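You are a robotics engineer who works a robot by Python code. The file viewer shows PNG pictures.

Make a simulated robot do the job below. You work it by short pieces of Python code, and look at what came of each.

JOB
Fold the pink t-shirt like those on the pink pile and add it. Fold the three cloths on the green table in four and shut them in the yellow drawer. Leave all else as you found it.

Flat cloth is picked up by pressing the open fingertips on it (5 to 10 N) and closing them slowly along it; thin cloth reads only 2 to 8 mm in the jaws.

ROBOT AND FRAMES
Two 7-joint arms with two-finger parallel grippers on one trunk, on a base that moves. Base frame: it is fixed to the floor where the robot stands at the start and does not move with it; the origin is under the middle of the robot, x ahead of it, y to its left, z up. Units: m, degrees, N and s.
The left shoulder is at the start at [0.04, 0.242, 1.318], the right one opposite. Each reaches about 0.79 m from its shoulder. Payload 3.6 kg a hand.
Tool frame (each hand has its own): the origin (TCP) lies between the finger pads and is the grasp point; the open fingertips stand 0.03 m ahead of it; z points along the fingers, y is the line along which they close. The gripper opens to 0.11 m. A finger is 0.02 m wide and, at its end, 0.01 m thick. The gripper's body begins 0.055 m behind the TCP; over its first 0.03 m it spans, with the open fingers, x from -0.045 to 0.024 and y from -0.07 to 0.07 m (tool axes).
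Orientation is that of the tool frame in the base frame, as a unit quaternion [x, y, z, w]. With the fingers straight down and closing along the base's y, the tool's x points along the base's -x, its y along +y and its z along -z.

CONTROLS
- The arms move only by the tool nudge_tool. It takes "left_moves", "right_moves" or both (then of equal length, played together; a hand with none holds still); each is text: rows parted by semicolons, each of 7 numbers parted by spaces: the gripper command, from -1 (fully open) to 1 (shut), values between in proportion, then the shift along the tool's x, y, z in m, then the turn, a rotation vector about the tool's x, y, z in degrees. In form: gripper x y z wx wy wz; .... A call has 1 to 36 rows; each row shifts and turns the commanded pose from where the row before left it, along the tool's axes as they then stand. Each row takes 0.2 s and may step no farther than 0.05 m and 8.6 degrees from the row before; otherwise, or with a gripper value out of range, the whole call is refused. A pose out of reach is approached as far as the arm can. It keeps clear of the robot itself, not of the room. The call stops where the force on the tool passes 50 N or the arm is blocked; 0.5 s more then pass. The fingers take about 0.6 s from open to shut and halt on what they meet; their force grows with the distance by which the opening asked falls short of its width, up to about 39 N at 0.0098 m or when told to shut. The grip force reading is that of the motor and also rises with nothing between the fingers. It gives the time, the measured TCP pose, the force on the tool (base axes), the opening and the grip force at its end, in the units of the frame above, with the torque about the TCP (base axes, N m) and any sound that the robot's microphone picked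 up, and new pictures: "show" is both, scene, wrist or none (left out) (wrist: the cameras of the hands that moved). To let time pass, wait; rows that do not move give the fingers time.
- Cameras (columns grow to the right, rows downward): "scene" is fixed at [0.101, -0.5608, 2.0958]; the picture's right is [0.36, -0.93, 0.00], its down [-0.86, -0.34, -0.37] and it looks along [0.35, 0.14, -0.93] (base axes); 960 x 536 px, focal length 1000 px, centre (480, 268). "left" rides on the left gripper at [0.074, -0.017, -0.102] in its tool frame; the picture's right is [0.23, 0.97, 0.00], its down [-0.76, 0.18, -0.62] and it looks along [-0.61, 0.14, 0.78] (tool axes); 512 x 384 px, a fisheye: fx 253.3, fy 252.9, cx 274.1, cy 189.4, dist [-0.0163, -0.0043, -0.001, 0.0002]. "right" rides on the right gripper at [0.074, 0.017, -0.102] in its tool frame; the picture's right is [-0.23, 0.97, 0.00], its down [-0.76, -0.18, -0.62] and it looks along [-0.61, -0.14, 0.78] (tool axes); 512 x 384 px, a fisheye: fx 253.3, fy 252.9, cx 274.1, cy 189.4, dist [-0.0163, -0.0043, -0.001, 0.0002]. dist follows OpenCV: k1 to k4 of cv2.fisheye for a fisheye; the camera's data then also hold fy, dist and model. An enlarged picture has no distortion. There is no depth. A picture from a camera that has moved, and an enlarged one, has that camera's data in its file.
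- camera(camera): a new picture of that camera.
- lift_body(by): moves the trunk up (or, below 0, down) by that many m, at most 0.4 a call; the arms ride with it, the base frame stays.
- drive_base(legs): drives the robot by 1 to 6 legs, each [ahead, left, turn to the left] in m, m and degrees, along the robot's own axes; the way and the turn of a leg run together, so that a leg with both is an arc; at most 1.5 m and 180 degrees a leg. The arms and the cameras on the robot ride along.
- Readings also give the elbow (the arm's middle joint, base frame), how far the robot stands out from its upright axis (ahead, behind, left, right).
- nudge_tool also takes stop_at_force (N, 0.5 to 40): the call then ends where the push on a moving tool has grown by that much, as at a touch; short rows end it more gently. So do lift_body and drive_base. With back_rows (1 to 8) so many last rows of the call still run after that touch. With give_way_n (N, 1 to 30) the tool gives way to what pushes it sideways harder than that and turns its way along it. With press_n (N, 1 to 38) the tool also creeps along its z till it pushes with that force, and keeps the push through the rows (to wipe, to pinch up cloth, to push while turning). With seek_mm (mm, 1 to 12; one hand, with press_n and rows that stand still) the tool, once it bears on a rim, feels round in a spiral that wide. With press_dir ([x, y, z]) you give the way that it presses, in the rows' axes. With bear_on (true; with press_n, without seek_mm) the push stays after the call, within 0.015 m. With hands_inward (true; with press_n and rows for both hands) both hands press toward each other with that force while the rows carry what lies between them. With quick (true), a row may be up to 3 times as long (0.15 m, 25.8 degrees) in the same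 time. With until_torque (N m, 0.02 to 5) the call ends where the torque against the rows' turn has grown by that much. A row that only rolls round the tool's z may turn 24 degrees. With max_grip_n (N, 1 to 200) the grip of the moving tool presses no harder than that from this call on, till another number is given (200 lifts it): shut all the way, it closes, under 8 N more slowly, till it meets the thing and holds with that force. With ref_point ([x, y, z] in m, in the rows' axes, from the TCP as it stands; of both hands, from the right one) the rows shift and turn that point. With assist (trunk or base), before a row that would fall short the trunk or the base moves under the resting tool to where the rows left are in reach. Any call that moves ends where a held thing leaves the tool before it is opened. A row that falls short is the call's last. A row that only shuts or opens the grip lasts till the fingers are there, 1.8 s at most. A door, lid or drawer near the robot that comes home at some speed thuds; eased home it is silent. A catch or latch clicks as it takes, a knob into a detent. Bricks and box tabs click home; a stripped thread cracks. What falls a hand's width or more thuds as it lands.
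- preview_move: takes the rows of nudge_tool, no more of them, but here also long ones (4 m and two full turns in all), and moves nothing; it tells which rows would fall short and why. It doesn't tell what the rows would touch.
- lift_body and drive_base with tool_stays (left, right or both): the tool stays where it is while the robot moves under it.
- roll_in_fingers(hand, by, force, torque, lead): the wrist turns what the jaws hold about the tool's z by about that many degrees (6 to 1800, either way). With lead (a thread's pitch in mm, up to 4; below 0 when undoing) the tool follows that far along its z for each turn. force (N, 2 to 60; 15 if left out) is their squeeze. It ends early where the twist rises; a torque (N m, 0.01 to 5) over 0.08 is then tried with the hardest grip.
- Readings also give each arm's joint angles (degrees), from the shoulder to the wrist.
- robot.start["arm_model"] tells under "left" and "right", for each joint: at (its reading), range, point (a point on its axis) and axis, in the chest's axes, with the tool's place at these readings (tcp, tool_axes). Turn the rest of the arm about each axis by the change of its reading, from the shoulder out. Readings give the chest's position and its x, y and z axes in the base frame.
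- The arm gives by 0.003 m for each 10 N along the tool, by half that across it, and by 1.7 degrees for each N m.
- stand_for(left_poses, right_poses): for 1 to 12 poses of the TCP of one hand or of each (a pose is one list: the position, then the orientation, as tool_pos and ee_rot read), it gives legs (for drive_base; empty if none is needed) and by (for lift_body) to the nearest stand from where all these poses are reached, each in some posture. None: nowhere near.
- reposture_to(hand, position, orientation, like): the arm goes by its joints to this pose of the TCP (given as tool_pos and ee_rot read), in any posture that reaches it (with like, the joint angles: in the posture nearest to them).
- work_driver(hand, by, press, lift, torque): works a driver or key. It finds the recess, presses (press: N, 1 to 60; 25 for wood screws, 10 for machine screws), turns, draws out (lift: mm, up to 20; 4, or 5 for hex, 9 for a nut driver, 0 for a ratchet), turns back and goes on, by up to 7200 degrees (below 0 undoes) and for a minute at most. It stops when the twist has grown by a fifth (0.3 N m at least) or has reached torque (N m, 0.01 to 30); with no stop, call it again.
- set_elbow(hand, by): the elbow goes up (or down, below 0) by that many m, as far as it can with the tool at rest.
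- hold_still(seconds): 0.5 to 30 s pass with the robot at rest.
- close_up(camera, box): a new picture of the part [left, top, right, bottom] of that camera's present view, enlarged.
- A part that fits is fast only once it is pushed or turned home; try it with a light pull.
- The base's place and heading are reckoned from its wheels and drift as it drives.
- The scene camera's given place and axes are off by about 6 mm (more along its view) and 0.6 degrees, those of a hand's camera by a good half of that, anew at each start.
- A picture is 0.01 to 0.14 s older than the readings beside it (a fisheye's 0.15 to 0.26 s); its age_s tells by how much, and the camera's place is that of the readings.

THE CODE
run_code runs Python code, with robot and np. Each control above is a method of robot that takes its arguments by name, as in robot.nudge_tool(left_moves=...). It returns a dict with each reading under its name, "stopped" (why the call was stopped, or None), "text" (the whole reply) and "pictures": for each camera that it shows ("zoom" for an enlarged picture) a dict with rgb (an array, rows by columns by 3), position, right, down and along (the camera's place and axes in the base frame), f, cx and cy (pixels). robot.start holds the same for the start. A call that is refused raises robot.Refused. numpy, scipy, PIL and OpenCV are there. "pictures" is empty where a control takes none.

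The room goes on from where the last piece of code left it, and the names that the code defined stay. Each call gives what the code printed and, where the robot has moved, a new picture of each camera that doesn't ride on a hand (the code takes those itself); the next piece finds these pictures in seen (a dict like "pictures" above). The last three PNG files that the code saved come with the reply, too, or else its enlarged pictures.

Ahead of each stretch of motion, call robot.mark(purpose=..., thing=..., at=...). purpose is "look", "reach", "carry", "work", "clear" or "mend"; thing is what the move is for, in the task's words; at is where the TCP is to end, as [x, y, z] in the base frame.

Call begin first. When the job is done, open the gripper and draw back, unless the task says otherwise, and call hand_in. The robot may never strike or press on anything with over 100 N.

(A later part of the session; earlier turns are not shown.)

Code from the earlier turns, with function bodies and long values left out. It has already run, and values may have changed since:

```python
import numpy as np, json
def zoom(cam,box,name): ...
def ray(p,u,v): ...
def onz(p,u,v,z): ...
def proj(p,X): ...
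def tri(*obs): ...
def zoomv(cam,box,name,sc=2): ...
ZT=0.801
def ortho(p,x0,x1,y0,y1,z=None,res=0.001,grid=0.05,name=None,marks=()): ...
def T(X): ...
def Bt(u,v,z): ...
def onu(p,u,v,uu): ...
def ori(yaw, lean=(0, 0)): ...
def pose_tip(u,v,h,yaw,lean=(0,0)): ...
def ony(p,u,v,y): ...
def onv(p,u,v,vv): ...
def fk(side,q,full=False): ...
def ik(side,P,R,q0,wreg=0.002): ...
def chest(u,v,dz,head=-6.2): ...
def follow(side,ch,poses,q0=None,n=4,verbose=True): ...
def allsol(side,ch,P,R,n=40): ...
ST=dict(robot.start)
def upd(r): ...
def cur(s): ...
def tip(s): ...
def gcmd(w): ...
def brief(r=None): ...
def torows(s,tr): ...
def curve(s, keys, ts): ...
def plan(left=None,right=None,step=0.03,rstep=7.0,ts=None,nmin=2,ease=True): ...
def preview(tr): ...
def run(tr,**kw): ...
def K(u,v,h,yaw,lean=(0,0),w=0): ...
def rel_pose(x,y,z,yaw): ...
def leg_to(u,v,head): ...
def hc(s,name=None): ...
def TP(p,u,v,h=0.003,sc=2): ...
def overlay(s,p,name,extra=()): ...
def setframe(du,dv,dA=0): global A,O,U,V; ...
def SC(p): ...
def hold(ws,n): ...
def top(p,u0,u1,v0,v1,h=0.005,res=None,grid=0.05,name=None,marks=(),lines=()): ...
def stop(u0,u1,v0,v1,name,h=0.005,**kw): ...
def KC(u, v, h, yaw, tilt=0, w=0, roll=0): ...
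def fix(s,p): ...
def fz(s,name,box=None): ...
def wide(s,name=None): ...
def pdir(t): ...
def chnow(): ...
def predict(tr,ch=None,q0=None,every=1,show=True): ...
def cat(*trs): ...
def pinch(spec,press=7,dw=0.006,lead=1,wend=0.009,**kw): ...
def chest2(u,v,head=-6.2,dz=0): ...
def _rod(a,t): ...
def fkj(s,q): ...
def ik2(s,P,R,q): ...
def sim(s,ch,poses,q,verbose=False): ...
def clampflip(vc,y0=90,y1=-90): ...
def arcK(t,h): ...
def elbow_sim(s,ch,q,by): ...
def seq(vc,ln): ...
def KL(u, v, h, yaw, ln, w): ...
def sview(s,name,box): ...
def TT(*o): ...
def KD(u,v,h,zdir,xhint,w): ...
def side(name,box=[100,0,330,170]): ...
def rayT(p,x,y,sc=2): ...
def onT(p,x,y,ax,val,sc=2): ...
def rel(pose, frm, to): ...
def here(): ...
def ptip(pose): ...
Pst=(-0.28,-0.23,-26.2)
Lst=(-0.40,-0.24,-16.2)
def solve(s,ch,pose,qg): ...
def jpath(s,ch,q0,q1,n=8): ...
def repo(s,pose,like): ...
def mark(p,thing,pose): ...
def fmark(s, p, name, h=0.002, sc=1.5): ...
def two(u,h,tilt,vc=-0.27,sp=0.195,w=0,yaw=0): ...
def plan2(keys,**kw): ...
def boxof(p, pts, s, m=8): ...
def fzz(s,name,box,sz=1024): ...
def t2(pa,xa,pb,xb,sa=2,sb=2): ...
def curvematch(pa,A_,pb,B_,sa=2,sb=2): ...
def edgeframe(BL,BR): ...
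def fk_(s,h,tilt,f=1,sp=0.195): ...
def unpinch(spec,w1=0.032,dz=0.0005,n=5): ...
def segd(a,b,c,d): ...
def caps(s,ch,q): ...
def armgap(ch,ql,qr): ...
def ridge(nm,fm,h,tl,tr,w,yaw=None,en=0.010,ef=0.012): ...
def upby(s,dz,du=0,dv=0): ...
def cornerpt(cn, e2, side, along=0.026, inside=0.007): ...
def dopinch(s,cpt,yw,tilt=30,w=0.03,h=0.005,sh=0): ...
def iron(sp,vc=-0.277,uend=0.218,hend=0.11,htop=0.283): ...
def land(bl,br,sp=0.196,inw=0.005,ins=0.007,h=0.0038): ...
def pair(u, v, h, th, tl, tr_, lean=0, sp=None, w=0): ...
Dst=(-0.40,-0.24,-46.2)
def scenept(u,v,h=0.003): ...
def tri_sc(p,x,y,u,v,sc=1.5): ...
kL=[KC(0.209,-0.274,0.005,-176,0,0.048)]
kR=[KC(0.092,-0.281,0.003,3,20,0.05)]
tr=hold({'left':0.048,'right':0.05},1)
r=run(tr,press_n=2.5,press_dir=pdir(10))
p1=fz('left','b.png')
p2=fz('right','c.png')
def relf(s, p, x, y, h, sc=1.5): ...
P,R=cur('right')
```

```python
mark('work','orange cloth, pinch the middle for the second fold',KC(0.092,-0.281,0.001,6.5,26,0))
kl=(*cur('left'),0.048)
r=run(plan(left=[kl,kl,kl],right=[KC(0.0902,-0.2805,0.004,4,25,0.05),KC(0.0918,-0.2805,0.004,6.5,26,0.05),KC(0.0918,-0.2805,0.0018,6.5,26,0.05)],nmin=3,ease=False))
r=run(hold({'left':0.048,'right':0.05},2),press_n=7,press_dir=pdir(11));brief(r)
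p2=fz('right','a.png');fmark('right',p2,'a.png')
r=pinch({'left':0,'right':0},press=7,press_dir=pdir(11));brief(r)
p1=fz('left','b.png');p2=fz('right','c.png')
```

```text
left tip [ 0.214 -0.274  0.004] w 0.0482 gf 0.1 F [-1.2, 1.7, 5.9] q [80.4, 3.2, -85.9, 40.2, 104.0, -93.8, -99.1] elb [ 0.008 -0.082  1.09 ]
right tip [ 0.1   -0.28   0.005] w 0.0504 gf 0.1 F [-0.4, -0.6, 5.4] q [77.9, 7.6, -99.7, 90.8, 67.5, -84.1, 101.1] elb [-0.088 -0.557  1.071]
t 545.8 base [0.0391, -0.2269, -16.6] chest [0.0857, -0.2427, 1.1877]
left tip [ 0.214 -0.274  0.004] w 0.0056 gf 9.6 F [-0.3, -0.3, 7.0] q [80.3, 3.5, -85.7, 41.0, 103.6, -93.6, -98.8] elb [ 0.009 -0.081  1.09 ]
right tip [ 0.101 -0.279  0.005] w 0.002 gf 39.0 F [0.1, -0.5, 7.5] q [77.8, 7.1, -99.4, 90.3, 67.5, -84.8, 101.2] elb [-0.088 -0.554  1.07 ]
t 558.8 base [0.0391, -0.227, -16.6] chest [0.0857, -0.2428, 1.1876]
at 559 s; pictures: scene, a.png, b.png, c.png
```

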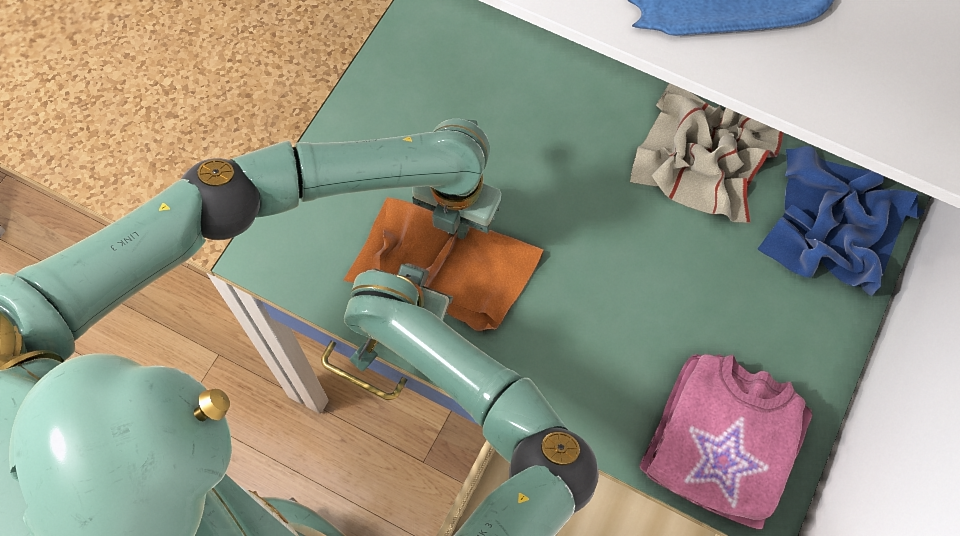

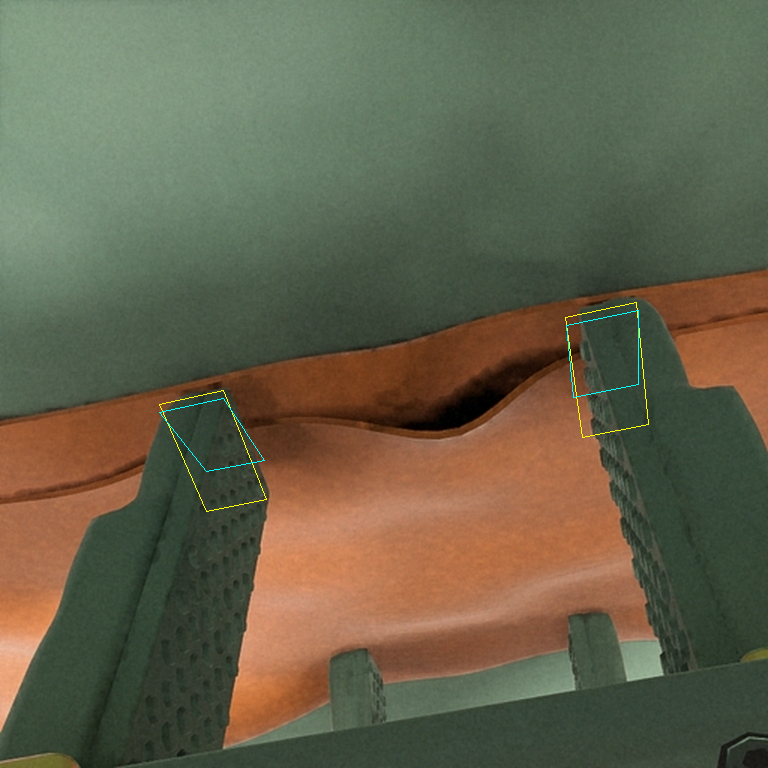

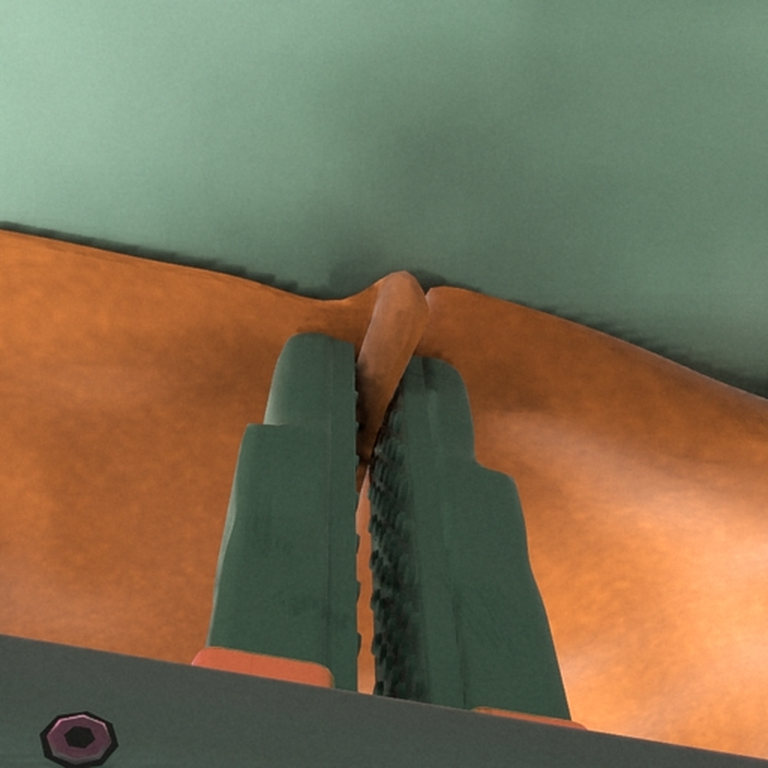

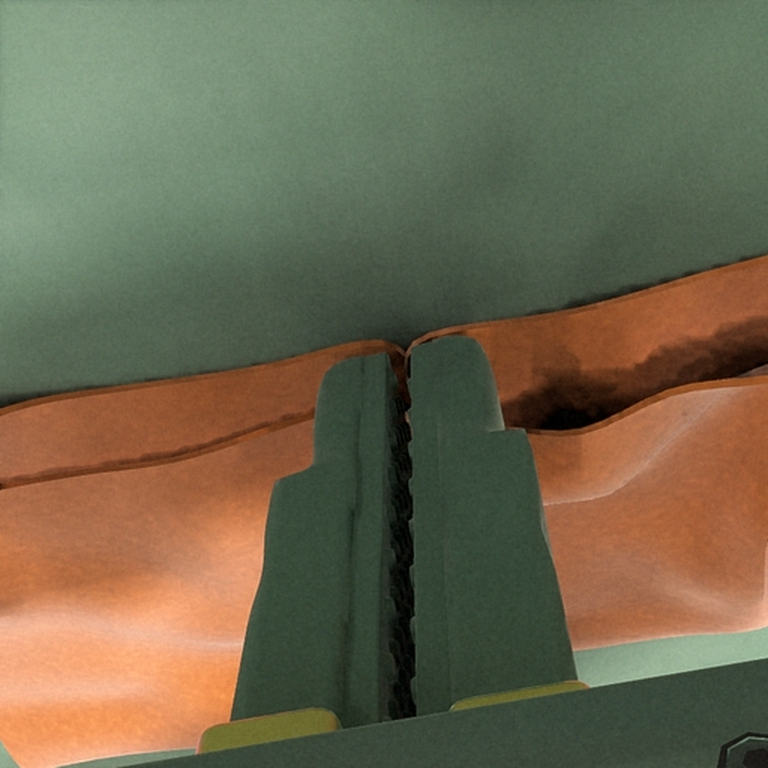

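```python
mark('work','orange cloth, second fold',upby('right',0.05))
r=run(plan(left=[upby('left',0.05,du=0.0005)],right=[upby('right',0.05,du=-0.0005)],step=0.014));brief(r)
p1=wide('left','b.png');p2=wide('right','c.png');p3=fz('right','a.png')
```

```text
left tip [ 0.215 -0.273  0.051] w 0.0042 gf 5.4 F [-0.9, 0.3, -0.6] q [84.2, 6.6, -84.1, 48.2, 107.7, -100.8, -92.3] elb [ 0.018 -0.065  1.111]
right tip [ 0.101 -0.279  0.052] w 0.002 gf 39.2 F [0.9, 0.0, 0.4] q [82.4, 8.2, -96.5, 95.2, 74.7, -90.8, 103.4] elb [-0.081 -0.562  1.095]
t 560.3 base [0.0391, -0.227, -16.6] chest [0.0872, -0.2431, 1.1876]
at 560 s; pictures: scene, b.png, c.png, a.png
```

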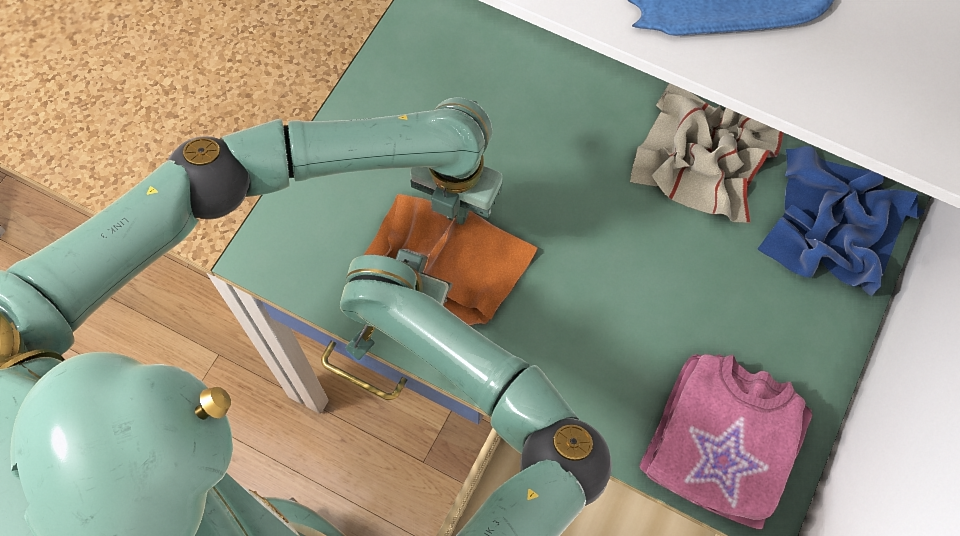

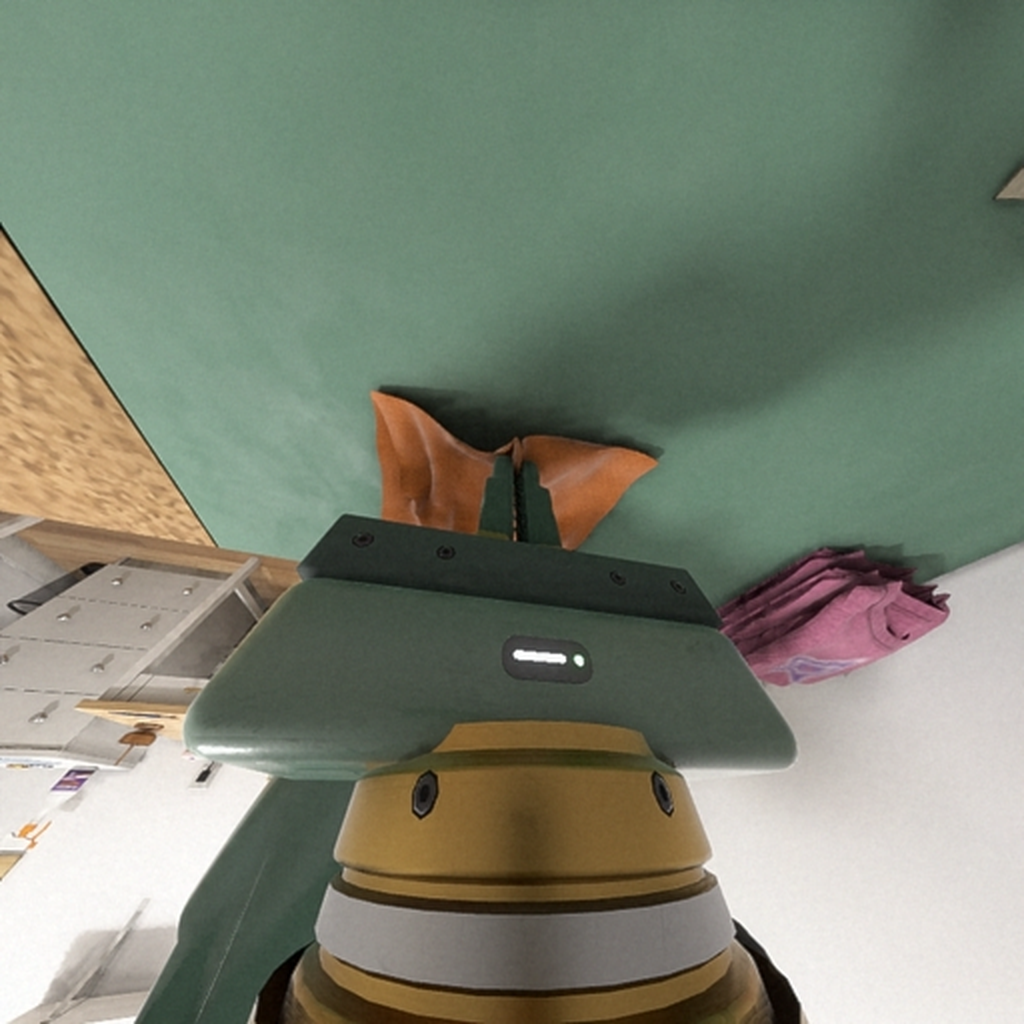

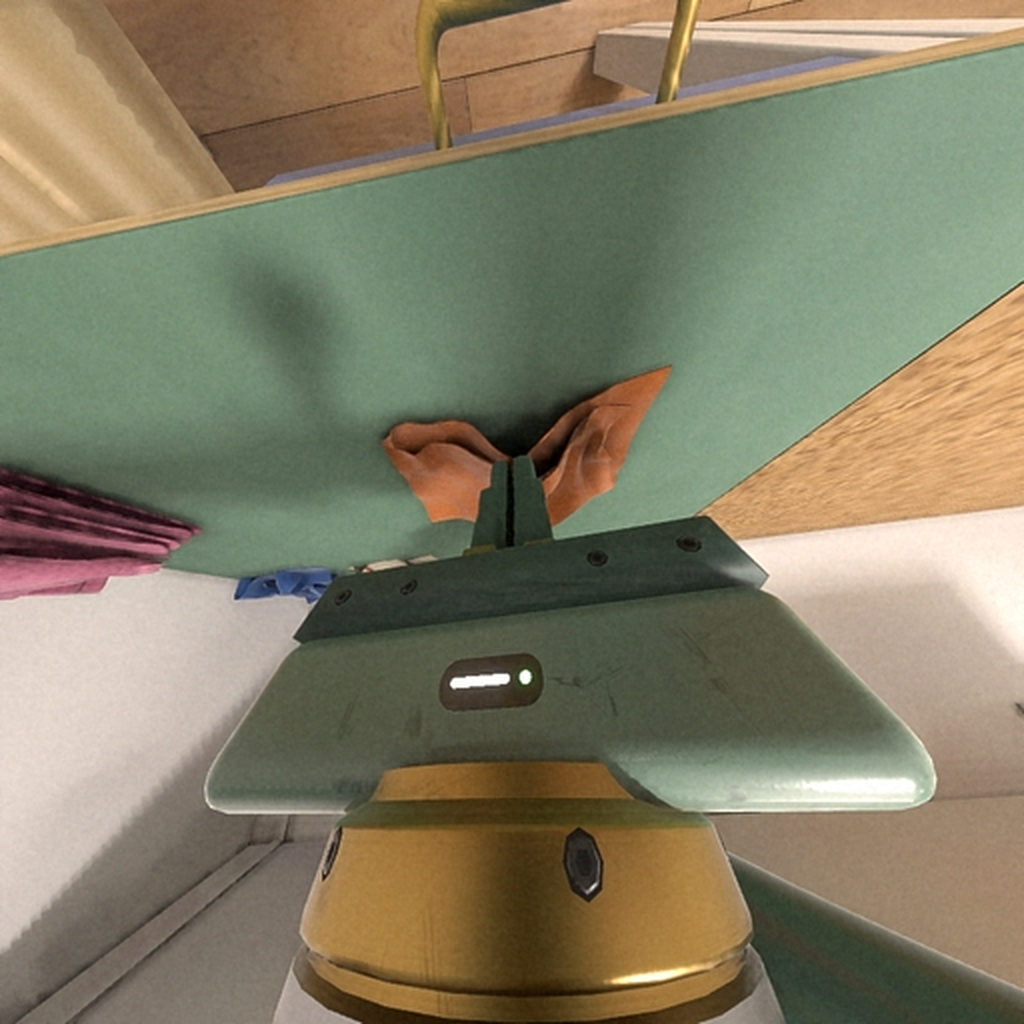

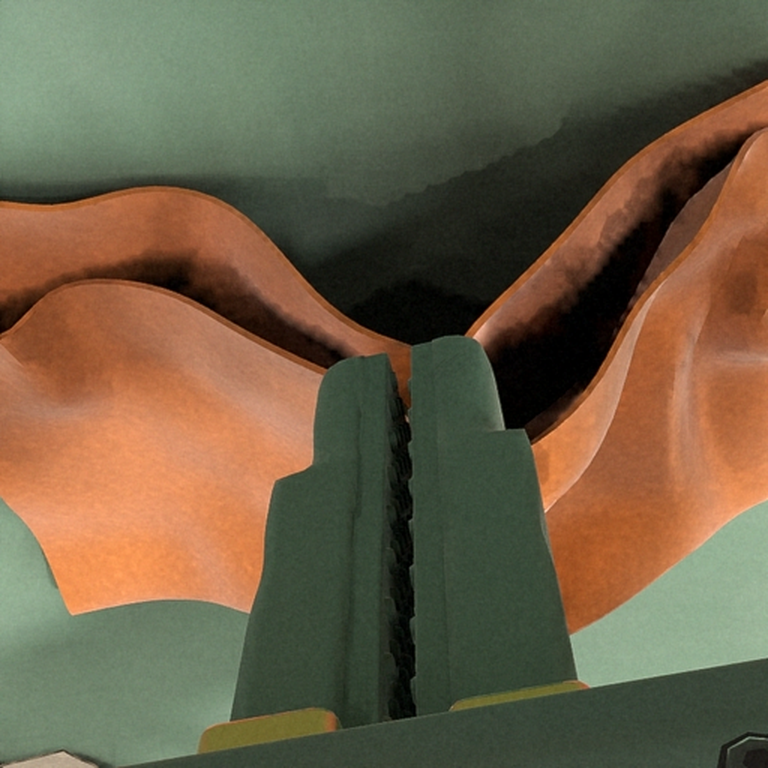

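```python
print(Lst,Dst,Pst,here())
```

```text
(-0.4, -0.24, -16.2) (-0.4, -0.24, -46.2) (-0.28, -0.23, -26.2) (np.float64(-0.3955961580320126), np.float64(-0.23875758352316073), -16.6)
at 560 s; pictures: none, as the robot has not moved
```

```python
SP=0.111
def simpair(ch,keys,Q,n=4):
    # keys: list of (left,right) poses; returns joints, worst figures
    out=dict(err=0,mar=99,gap=9,elb=9);Q=dict(Q)
    for k in keys:
        for s,p in zip(('left','right'),k):
            Q[s],i=sim(s,ch,[p],Q[s]);out['err']=max(out['err'],i['err']);out['mar']=min(out['mar'],i['margin'])
            if s=='right': out['elb']=min(out['elb'],i['elbv'])
        out['gap']=min(out['gap'],armgap(ch,Q['left'],Q['right'])[0])
    return Q,{k:float(v) for k,v in out.items()}
Q0={s:np.array(ST[s+'_joint angles']) for s in('left','right')}
ch=chnow()
carry=[pair(0.157,-0.28,0.11,8,0,24),pair(0.135,-0.30,0.16,35,0,20),pair(0.09,-0.335,0.165,80,0,16),pair(0.05,-0.37,0.165,120,0,14)]
Q1,i=simpair(ch,carry,Q0);print({s:Q1[s].round(0) for s in Q1},i)
chD=chest2(*Dst)
k0=[rel(p,Lst,Dst) for p in carry[-1]];print(ptip(k0[0]),ptip(k0[1]))
for v in(-0.545,-0.58,-0.62,-0.66,-0.70):
    for name,ks in(('back',[pair(-0.035,v,0.06,90,0,14,4),pair(-0.035,v,0.0,90,0,14,8),pair(-0.1,v,-0.06,90,0,14,12),pair(-0.165,v,-0.115,90,0,14,15)]),
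                   ('front',[pair(-0.2,v,0.1,90,0,14,0),pair(-0.275,v,0.0,90,0,14,0),pair(-0.21,v,-0.06,90,0,14,-5),pair(-0.15,v,-0.115,90,0,14,-8)])):
        Q2,i=simpair(chD,ks,Q1);print(v,name,i,Q2['left'].round(0),Q2['right'].round(0))
```

```text
{'left': array([ 114.,   11., -107.,  100.,  129.,  -88.,   62.]), 'right': array([  87.,   26.,  -75.,   87.,  132., -117.,  -31.])} {'err': 0.0, 'mar': 31.0, 'gap': 0.051, 'elb': -0.667}
[-0.075 -0.522  0.165] [-0.075 -0.633  0.165]
-0.545 back {'err': 0.0, 'mar': 10.0, 'gap': 0.051, 'elb': -0.736} [  79.  -13. -129.   84.   86.  -81.   86.] [ 42.  38. -70.  96.  77. -70. -62.]
-0.545 front {'err': 0.0, 'mar': 5.0, 'gap': 0.051, 'elb': -0.768} [  80.    1. -124.   84.   95.  -59.   55.] [ 55.  23. -77.  75.  98. -96. -51.]
-0.58 back {'err': 0.0, 'mar': 6.0, 'gap': 0.051, 'elb': -0.737} [  78.  -17. -128.   74.   90.  -80.   79.] [ 43.  39. -67.  91.  81. -70. -69.]
-0.58 front {'err': 0.0, 'mar': 2.0, 'gap': 0.051, 'elb': -0.771} [  78.   -3. -121.   74.  101.  -61.   49.] [ 56.  24. -75.  70.  99. -97. -57.]
-0.62 back {'err': 0.0, 'mar': 4.0, 'gap': 0.051, 'elb': -0.739} [  70.  -19. -118.   61.   87.  -86.   70.] [ 44.  40. -64.  85.  87. -71. -77.]
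-0.62 front {'err': 0.0, 'mar': 3.0, 'gap': 0.051, 'elb': -0.772} [  66.   -6. -102.   60.   95.  -77.   43.] [ 57.  24. -73.  63. 101. -97. -64.]
-0.66 back {'err': 0.047, 'mar': 3.0, 'gap': 0.051, 'elb': -0.74} [ 58. -20. -97.  45.  72. -97.  60.] [ 46.  39. -62.  78.  92. -72. -85.]
-0.66 front {'err': 0.047, 'mar': 3.0, 'gap': 0.051, 'elb': -0.773} [ 62. -16. -91.  41.  91. -82.  33.] [ 59.  22. -71.  53. 102. -98. -73.]
-0.7 back {'err': 0.039, 'mar': 3.0, 'gap': 0.051, 'elb': -0.741} [ 52. -20. -79.  48.  56. -94.  48.] [ 48.  38. -60.  68.  96. -73. -94.]
-0.7 front {'err': 0.049, 'mar': 3.0, 'gap': 0.057, 'elb': -0.773} [ 60. -20. -82.  33.  82. -80.  28.] [ 62.  19. -68.  39. 102. -98. -83.]
at 560 s; pictures: none, as the robot has not moved
```

```python
k=[pair(0.157,-0.277,0.11,4,0,25),pair(0.15,-0.283,0.16,12,0,23)]
mark('work','orange cloth, second fold',k[-1][1])
r=run(plan2(k,step=0.016));brief(r)
p1=wide('left','b.png');p2=wide('right','c.png');p3=fz('right','a.png')
```

```text
left tip [ 0.205 -0.272  0.16 ] w 0.0042 gf 5.7 F [-0.1, 0.4, -0.5] q [95.7, 11.3, -85.4, 59.7, 122.2, -112.7, -72.3] elb [ 0.03  -0.042  1.172]
right tip [ 0.095 -0.295  0.16 ] w 0.002 gf 39.2 F [0.4, 0.2, 0.4] q [93.6, 13.4, -88.5, 102.5, 94.3, -98.3, 97.9] elb [-0.077 -0.592  1.159]
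t 562.4 base [0.0391, -0.227, -16.6] chest [0.0871, -0.2433, 1.1875]
at 564 s; pictures: scene, b.png, c.png, a.png
```

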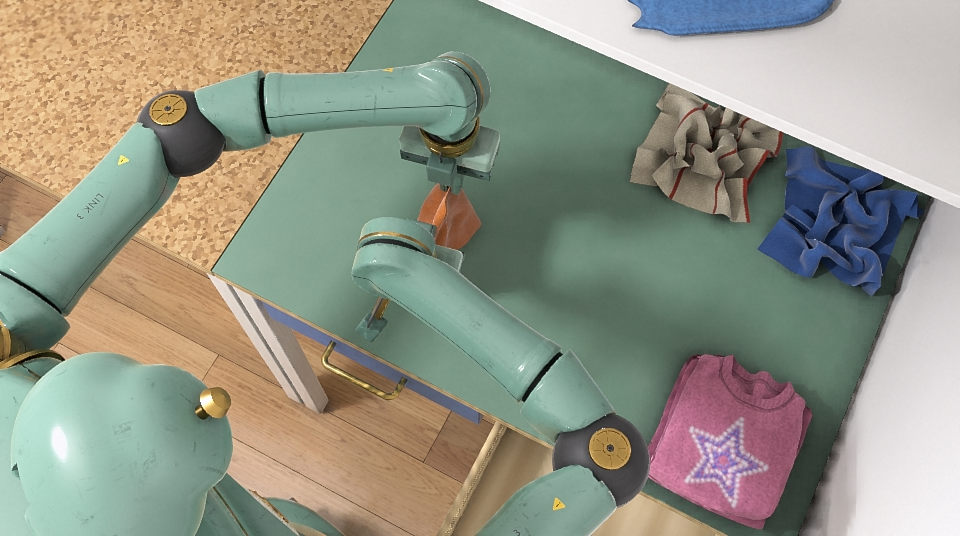

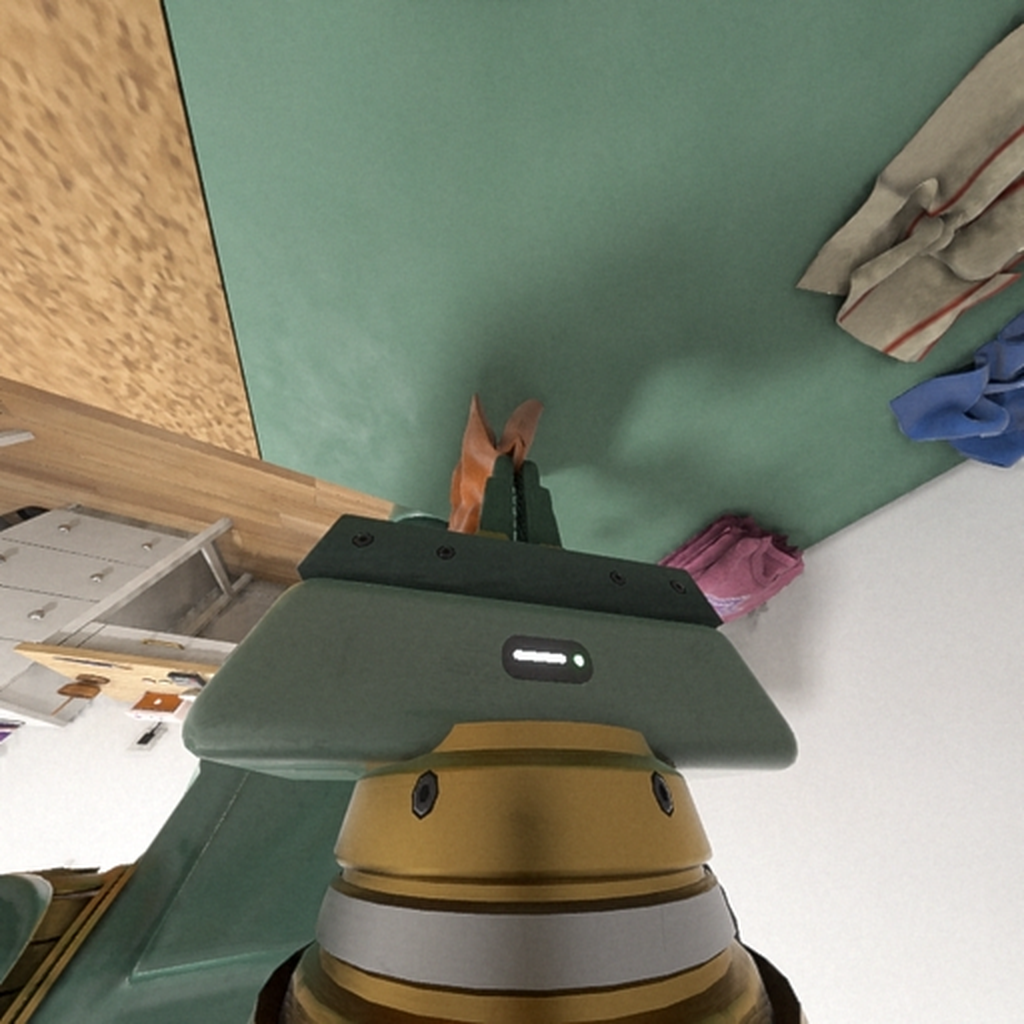

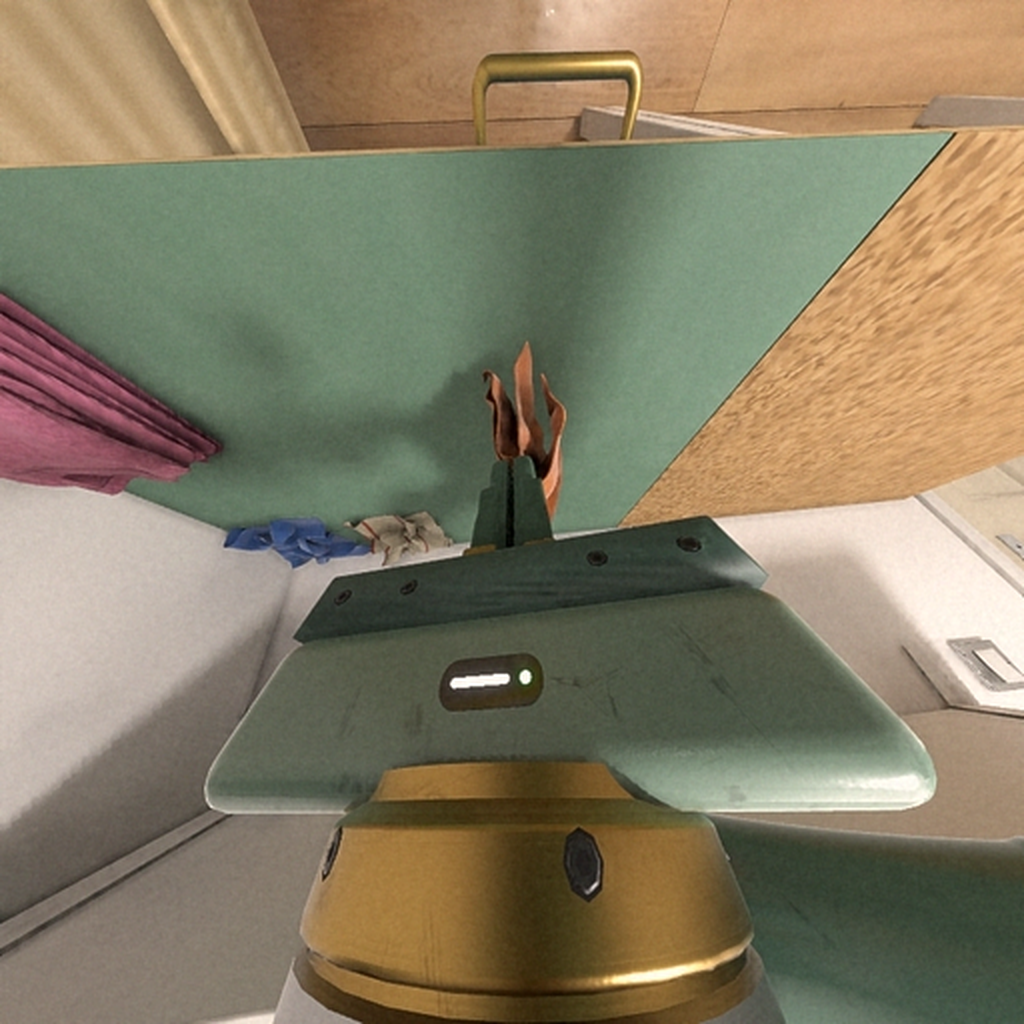

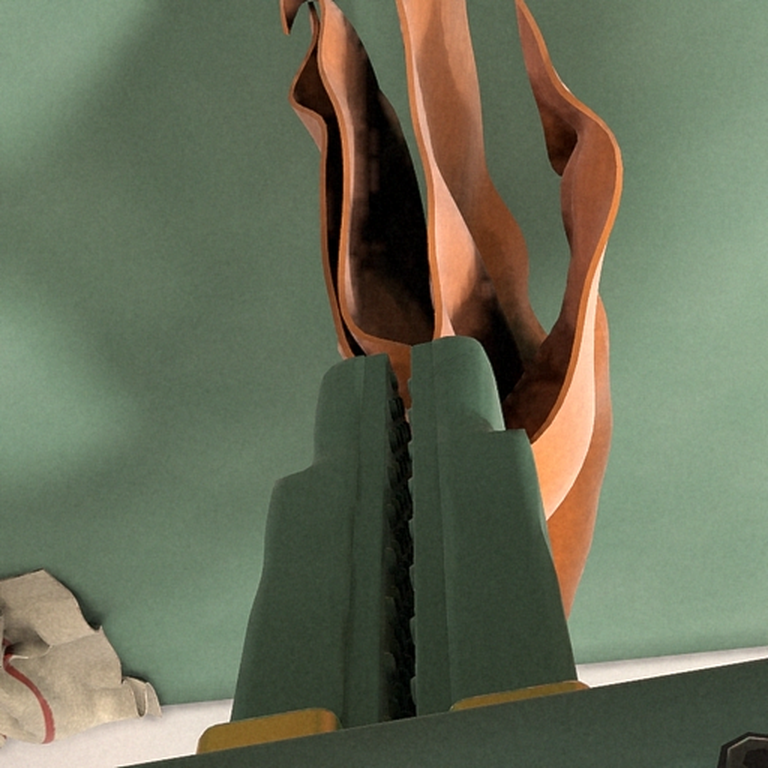

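```python
carry=[pair(0.135,-0.30,0.165,35,0,20),pair(0.09,-0.335,0.165,80,0,17),pair(0.05,-0.37,0.165,120,0,16)]
mark('carry','orange cloth, to the yellow drawer',pair(-0.165,-0.57,-0.115,90,0,16,15)[1])
r=run(plan2(carry,ts=[0,.22,.63,1],step=0.02,rstep=6));brief(r)
print(leg_to(*Dst))
r=upd(robot.drive_base(legs=[[0,0,-29.6]]));brief(r)
p1=wide('left','b.png');p2=wide('right','c.png')
```

```text
left tip [ 0.021 -0.323  0.166] w 0.0042 gf 4.6 F [0.9, -0.6, -0.6] q [114.6, 10.5, -107.7, 99.9, 129.1, -86.9, 61.0] elb [ 0.019 -0.043  1.263]
right tip [ 0.079 -0.419  0.165] w 0.002 gf 39.2 F [-0.4, 1.0, 0.3] q [86.0, 26.0, -72.5, 85.4, 133.1, -118.6, -31.8] elb [-0.11  -0.653  1.13 ]
t 568.3 base [0.0391, -0.227, -16.6] chest [0.0871, -0.2434, 1.1875]
[-0.0034944509761985075, -0.0030328514378810526, -29.6]
left tip [-0.077 -0.523  0.166] w 0.0042 gf 4.6 F [0.3, -0.4, -0.4] q [114.6, 10.5, -107.7, 99.8, 129.2, -87.0, 60.8] elb [ 0.062 -0.279  1.263]
right tip [-0.077 -0.635  0.165] w 0.002 gf 38.5 F [0.1, 0.4, 0.4] q [86.0, 26.0, -72.5, 85.4, 133.0, -118.5, -31.9] elb [-0.358 -0.743  1.13 ]
t 570.1 base [0.0365, -0.2259, -47.4] chest [0.0717, -0.267, 1.1876]
at 571 s; pictures: scene, b.png, c.png
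```

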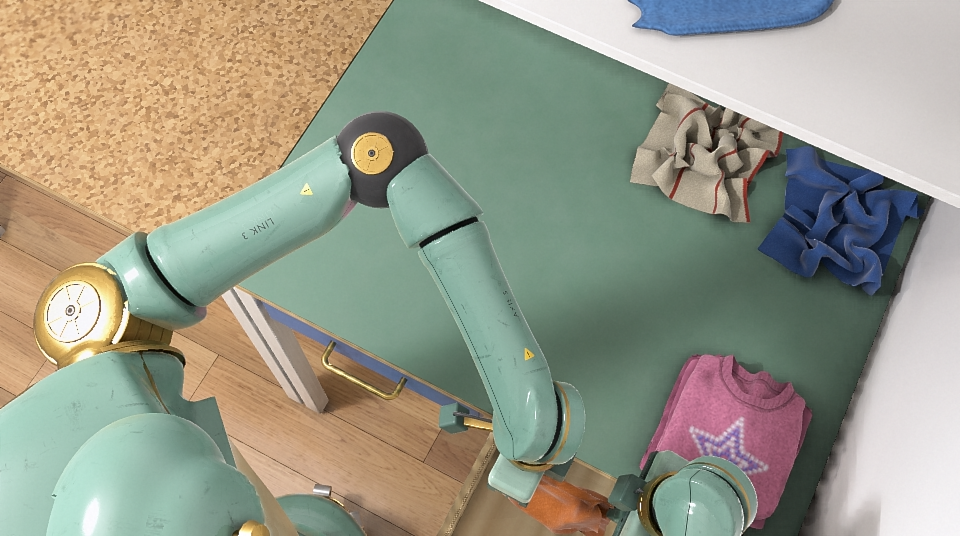

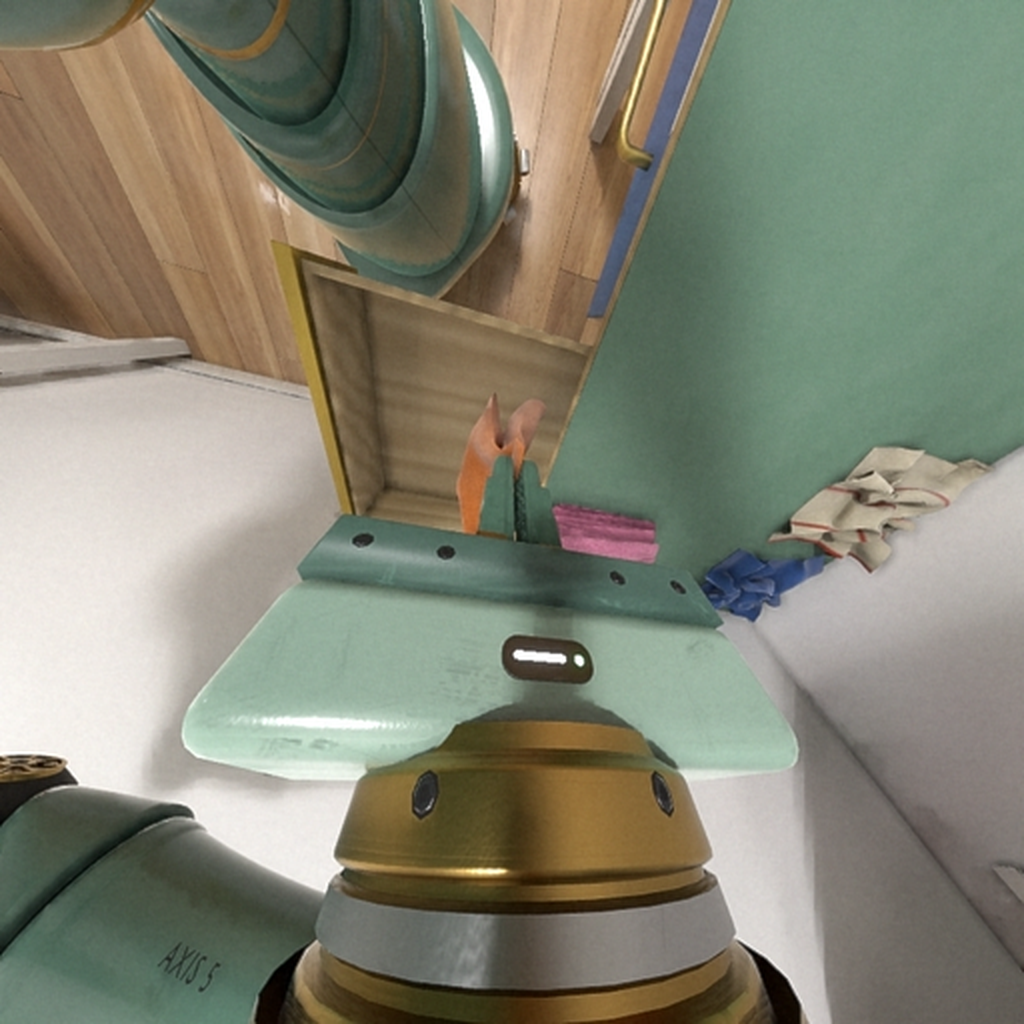

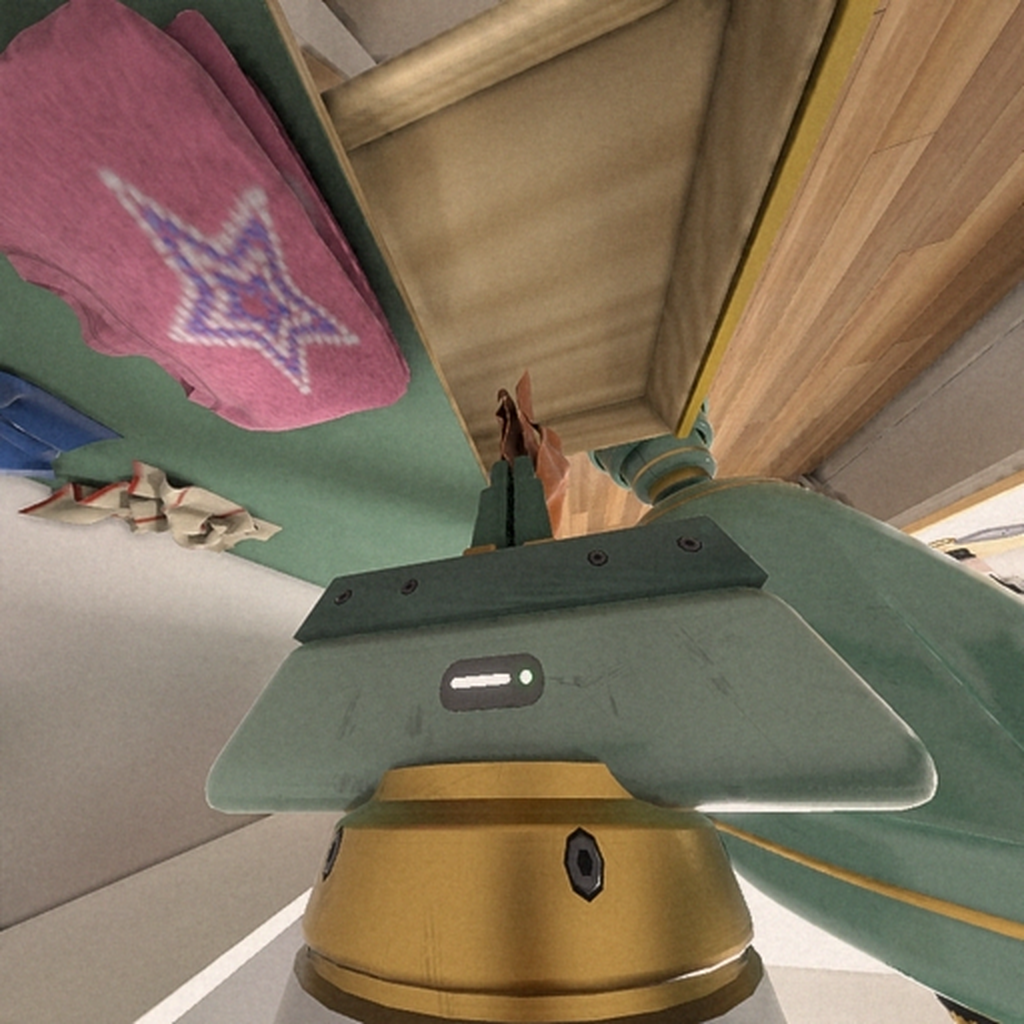

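```python
print('edge L',[onT(p1,x,y,2,ZT) for x,y in((729,0),(660,195),(597,360),(553,480))])
print('edge R',[onT(p2,x,y,2,ZT) for x,y in((266,0),(345,175),(430,365),(483,475))])
print('left wall inner top',[onT(p1,x,y,2,ZT-0.035) for x,y in((305,273),(580,357))])
print('front-left floor corner',t2(p1,(368,292),p2,(643,396)))
print('front-left top',t2(p1,(303,273),p2,(676,432)))
print('right wall inner top',[onT(p2,x,y,2,ZT-0.035) for x,y in((350,150),(660,5))])
print('cloth bottom',t2(p1,(493,394),p2,(527,371)))
```

```text
edge L [array([-0.247, -0.739,  0.801]), array([-0.253, -0.617,  0.801]), array([-0.254, -0.428,  0.801]), array([-0.259, -0.173,  0.801])]
edge R [array([-0.263, -0.598,  0.801]), array([-0.264, -0.694,  0.801]), array([-0.269, -0.921,  0.801]), array([-0.266, -1.246,  0.801])]
left wall inner top [array([ 0.2  , -0.433,  0.766]), array([-0.213, -0.427,  0.766])]
front-left floor corner ([np.float64(-0.292), np.float64(-0.466), np.float64(-0.13)], [0.003, 0.003])
front-left top ([np.float64(-0.304), np.float64(-0.461), np.float64(-0.027)], [0.0021, 0.0021])
right wall inner top [array([-0.235, -0.685,  0.766]), array([ 0.092, -0.682,  0.766])]
cloth bottom ([np.float64(-0.102), np.float64(-0.553), np.float64(-0.14)], [0.0019, 0.0019])
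at 571 s; pictures: none, as the robot has not moved
```

```python
print('edge L',[onT(p1,x,y,2,0) for x,y in((729,0),(660,195),(597,360),(553,480))])
print('edge R',[onT(p2,x,y,2,0) for x,y in((266,0),(345,175),(430,365),(483,475))])
print('left wall inner top',[onT(p1,x,y,2,-0.035) for x,y in((305,273),(580,357))])
print('right wall inner top',[onT(p2,x,y,2,-0.035) for x,y in((350,150),(660,5))])
print('pile near',[onT(p2,x,y,2,0.04) for x,y in((408,385),(300,175),(215,20))])
```

```text
edge L [array([-0.003, -0.277,  0.   ]), array([ 0.001, -0.35 ,  0.   ]), array([ 0.001, -0.462,  0.   ]), array([ 0.005, -0.614,  0.   ])]
edge R [array([-0.005, -0.812, -0.   ]), array([-0.004, -0.763,  0.   ]), array([-0.001, -0.647,  0.   ]), array([-0.003, -0.481,  0.   ])]
left wall inner top [array([-0.305, -0.461, -0.035]), array([-0.009, -0.465, -0.035])]
right wall inner top [array([-0.003, -0.774, -0.035]), array([-0.205, -0.776, -0.035])]
pile near [array([ 0.013, -0.65 ,  0.04 ]), array([ 0.007, -0.765,  0.04 ]), array([ 0.006, -0.803,  0.04 ])]
at 571 s; pictures: none, as the robot has not moved
```

```python
v=-0.565
ks=[pair(-0.048,v,0.075,90,0,16,5),pair(-0.042,v,0.018,90,0,16,9),pair(-0.06,v,-0.012,90,0,16,11),pair(-0.115,v,-0.065,90,0,16,15),pair(-0.178,v,-0.116,90,0,16,20)]
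Q0={s:np.array(ST[s+'_joint angles']) for s in('left','right')}
print(simpair(chnow(),ks,Q0))
mark('carry','orange cloth, lay it in the drawer',ks[-1][1])
tr=plan2(ks,ts=[0,.26,.43,.54,.77,1],step=0.018,rstep=5)
r=run(tr);brief(r)
p1=wide('left','b.png');p2=wide('right','c.png')
```

```text
({'left': array([  79.40196043,  -20.62062665, -132.92052316,   77.63460753,   90.55144676,  -83.11200015,   89.49269319]), 'right': array([ 36.08315995,  41.2436351 , -61.61650897,  95.86622953,  78.91547391, -66.13959261, -74.11791079])}, {'err': 0.0, 'mar': 2.0, 'gap': 0.056, 'elb': -0.738})
left tip [-0.179 -0.509 -0.116] w 0.0042 gf 4.6 F [0.4, -0.7, -0.1] q [67.3, -12.4, -117.6, 78.0, 81.0, -99.9, 88.4] elb [-0.057 -0.337  1.019]
right tip [-0.178 -0.62  -0.116] w 0.002 gf 39.5 F [0.1, 1.3, 0.4] q [37.0, 41.7, -63.0, 95.9, 79.3, -65.2, -74.0] elb [-0.526 -0.699  0.972]
t 575.6 base [0.0366, -0.2259, -47.4] chest [0.0719, -0.2665, 1.1877]
at 576 s; pictures: scene, b.png, c.png
```

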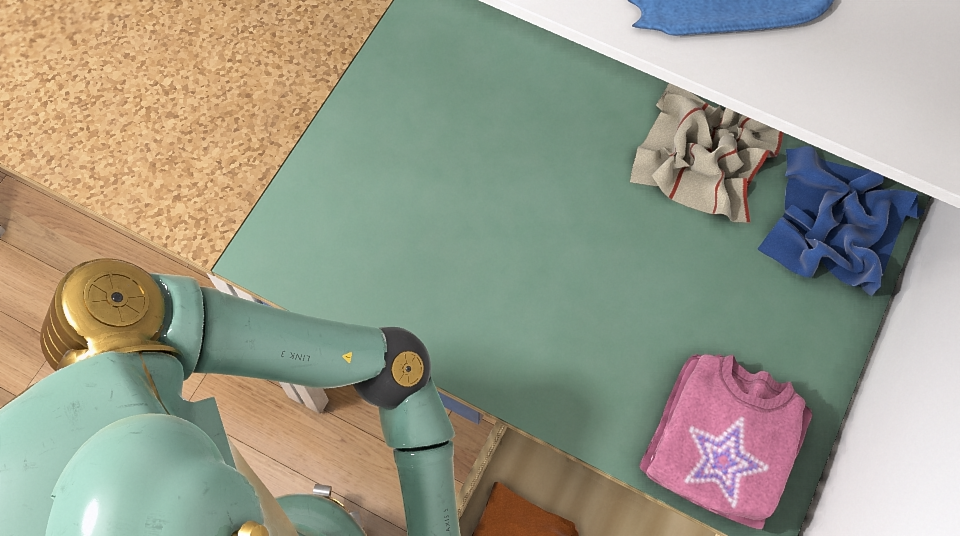

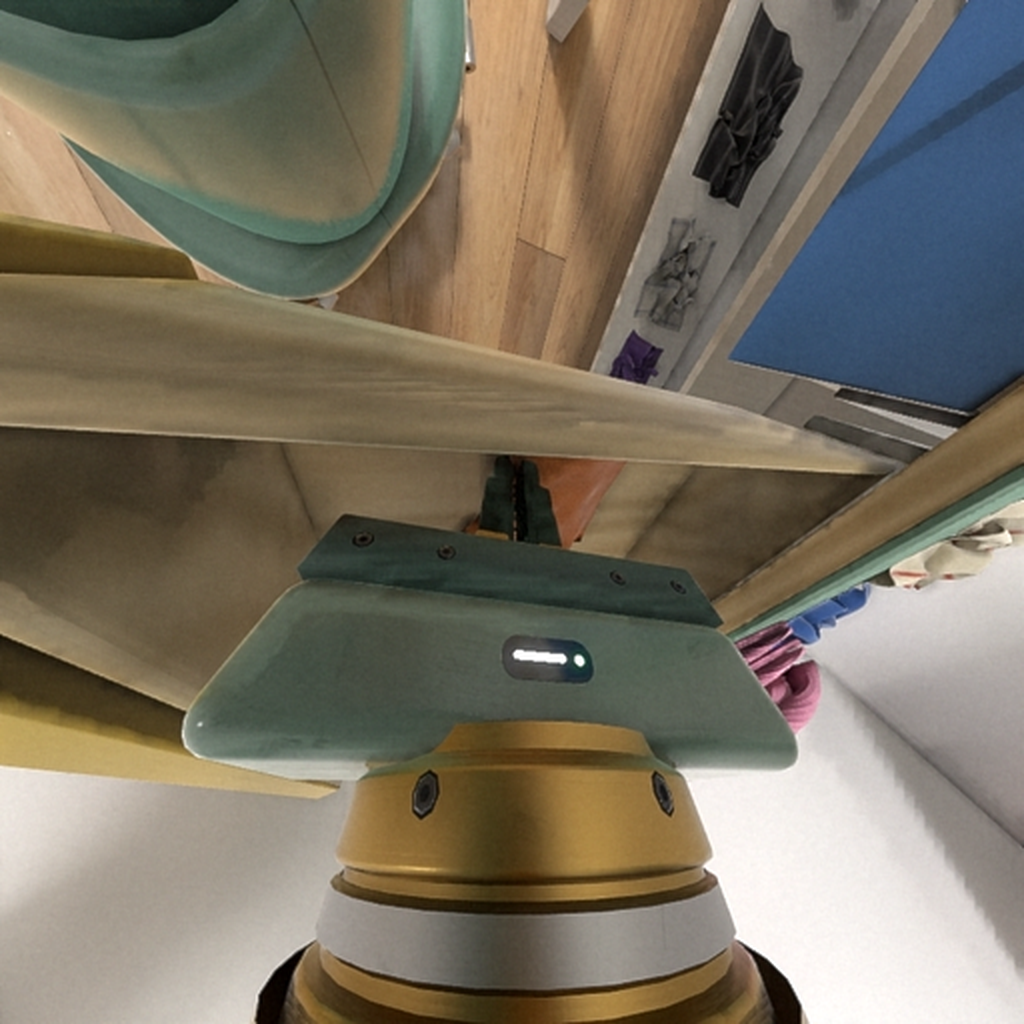

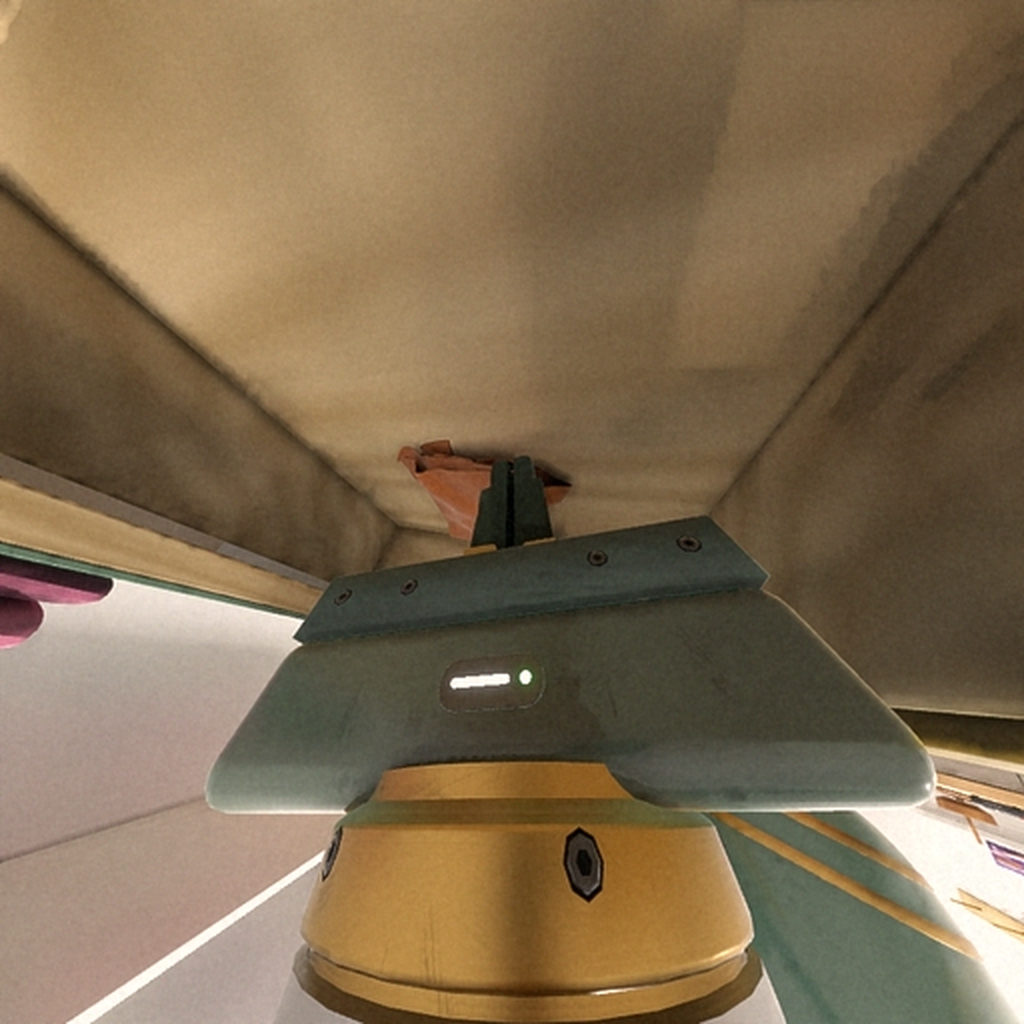

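```python
z2=fzz('right','c.png',[160,70,350,240])
z1=fzz('left','b.png',[200,110,390,260])
ps=stop(-0.2,0.02,-0.68,-0.44,'a.png',h=-0.122,grid=0.02)
```

```text
at 576 s; pictures: c.png, b.png, a.png
```

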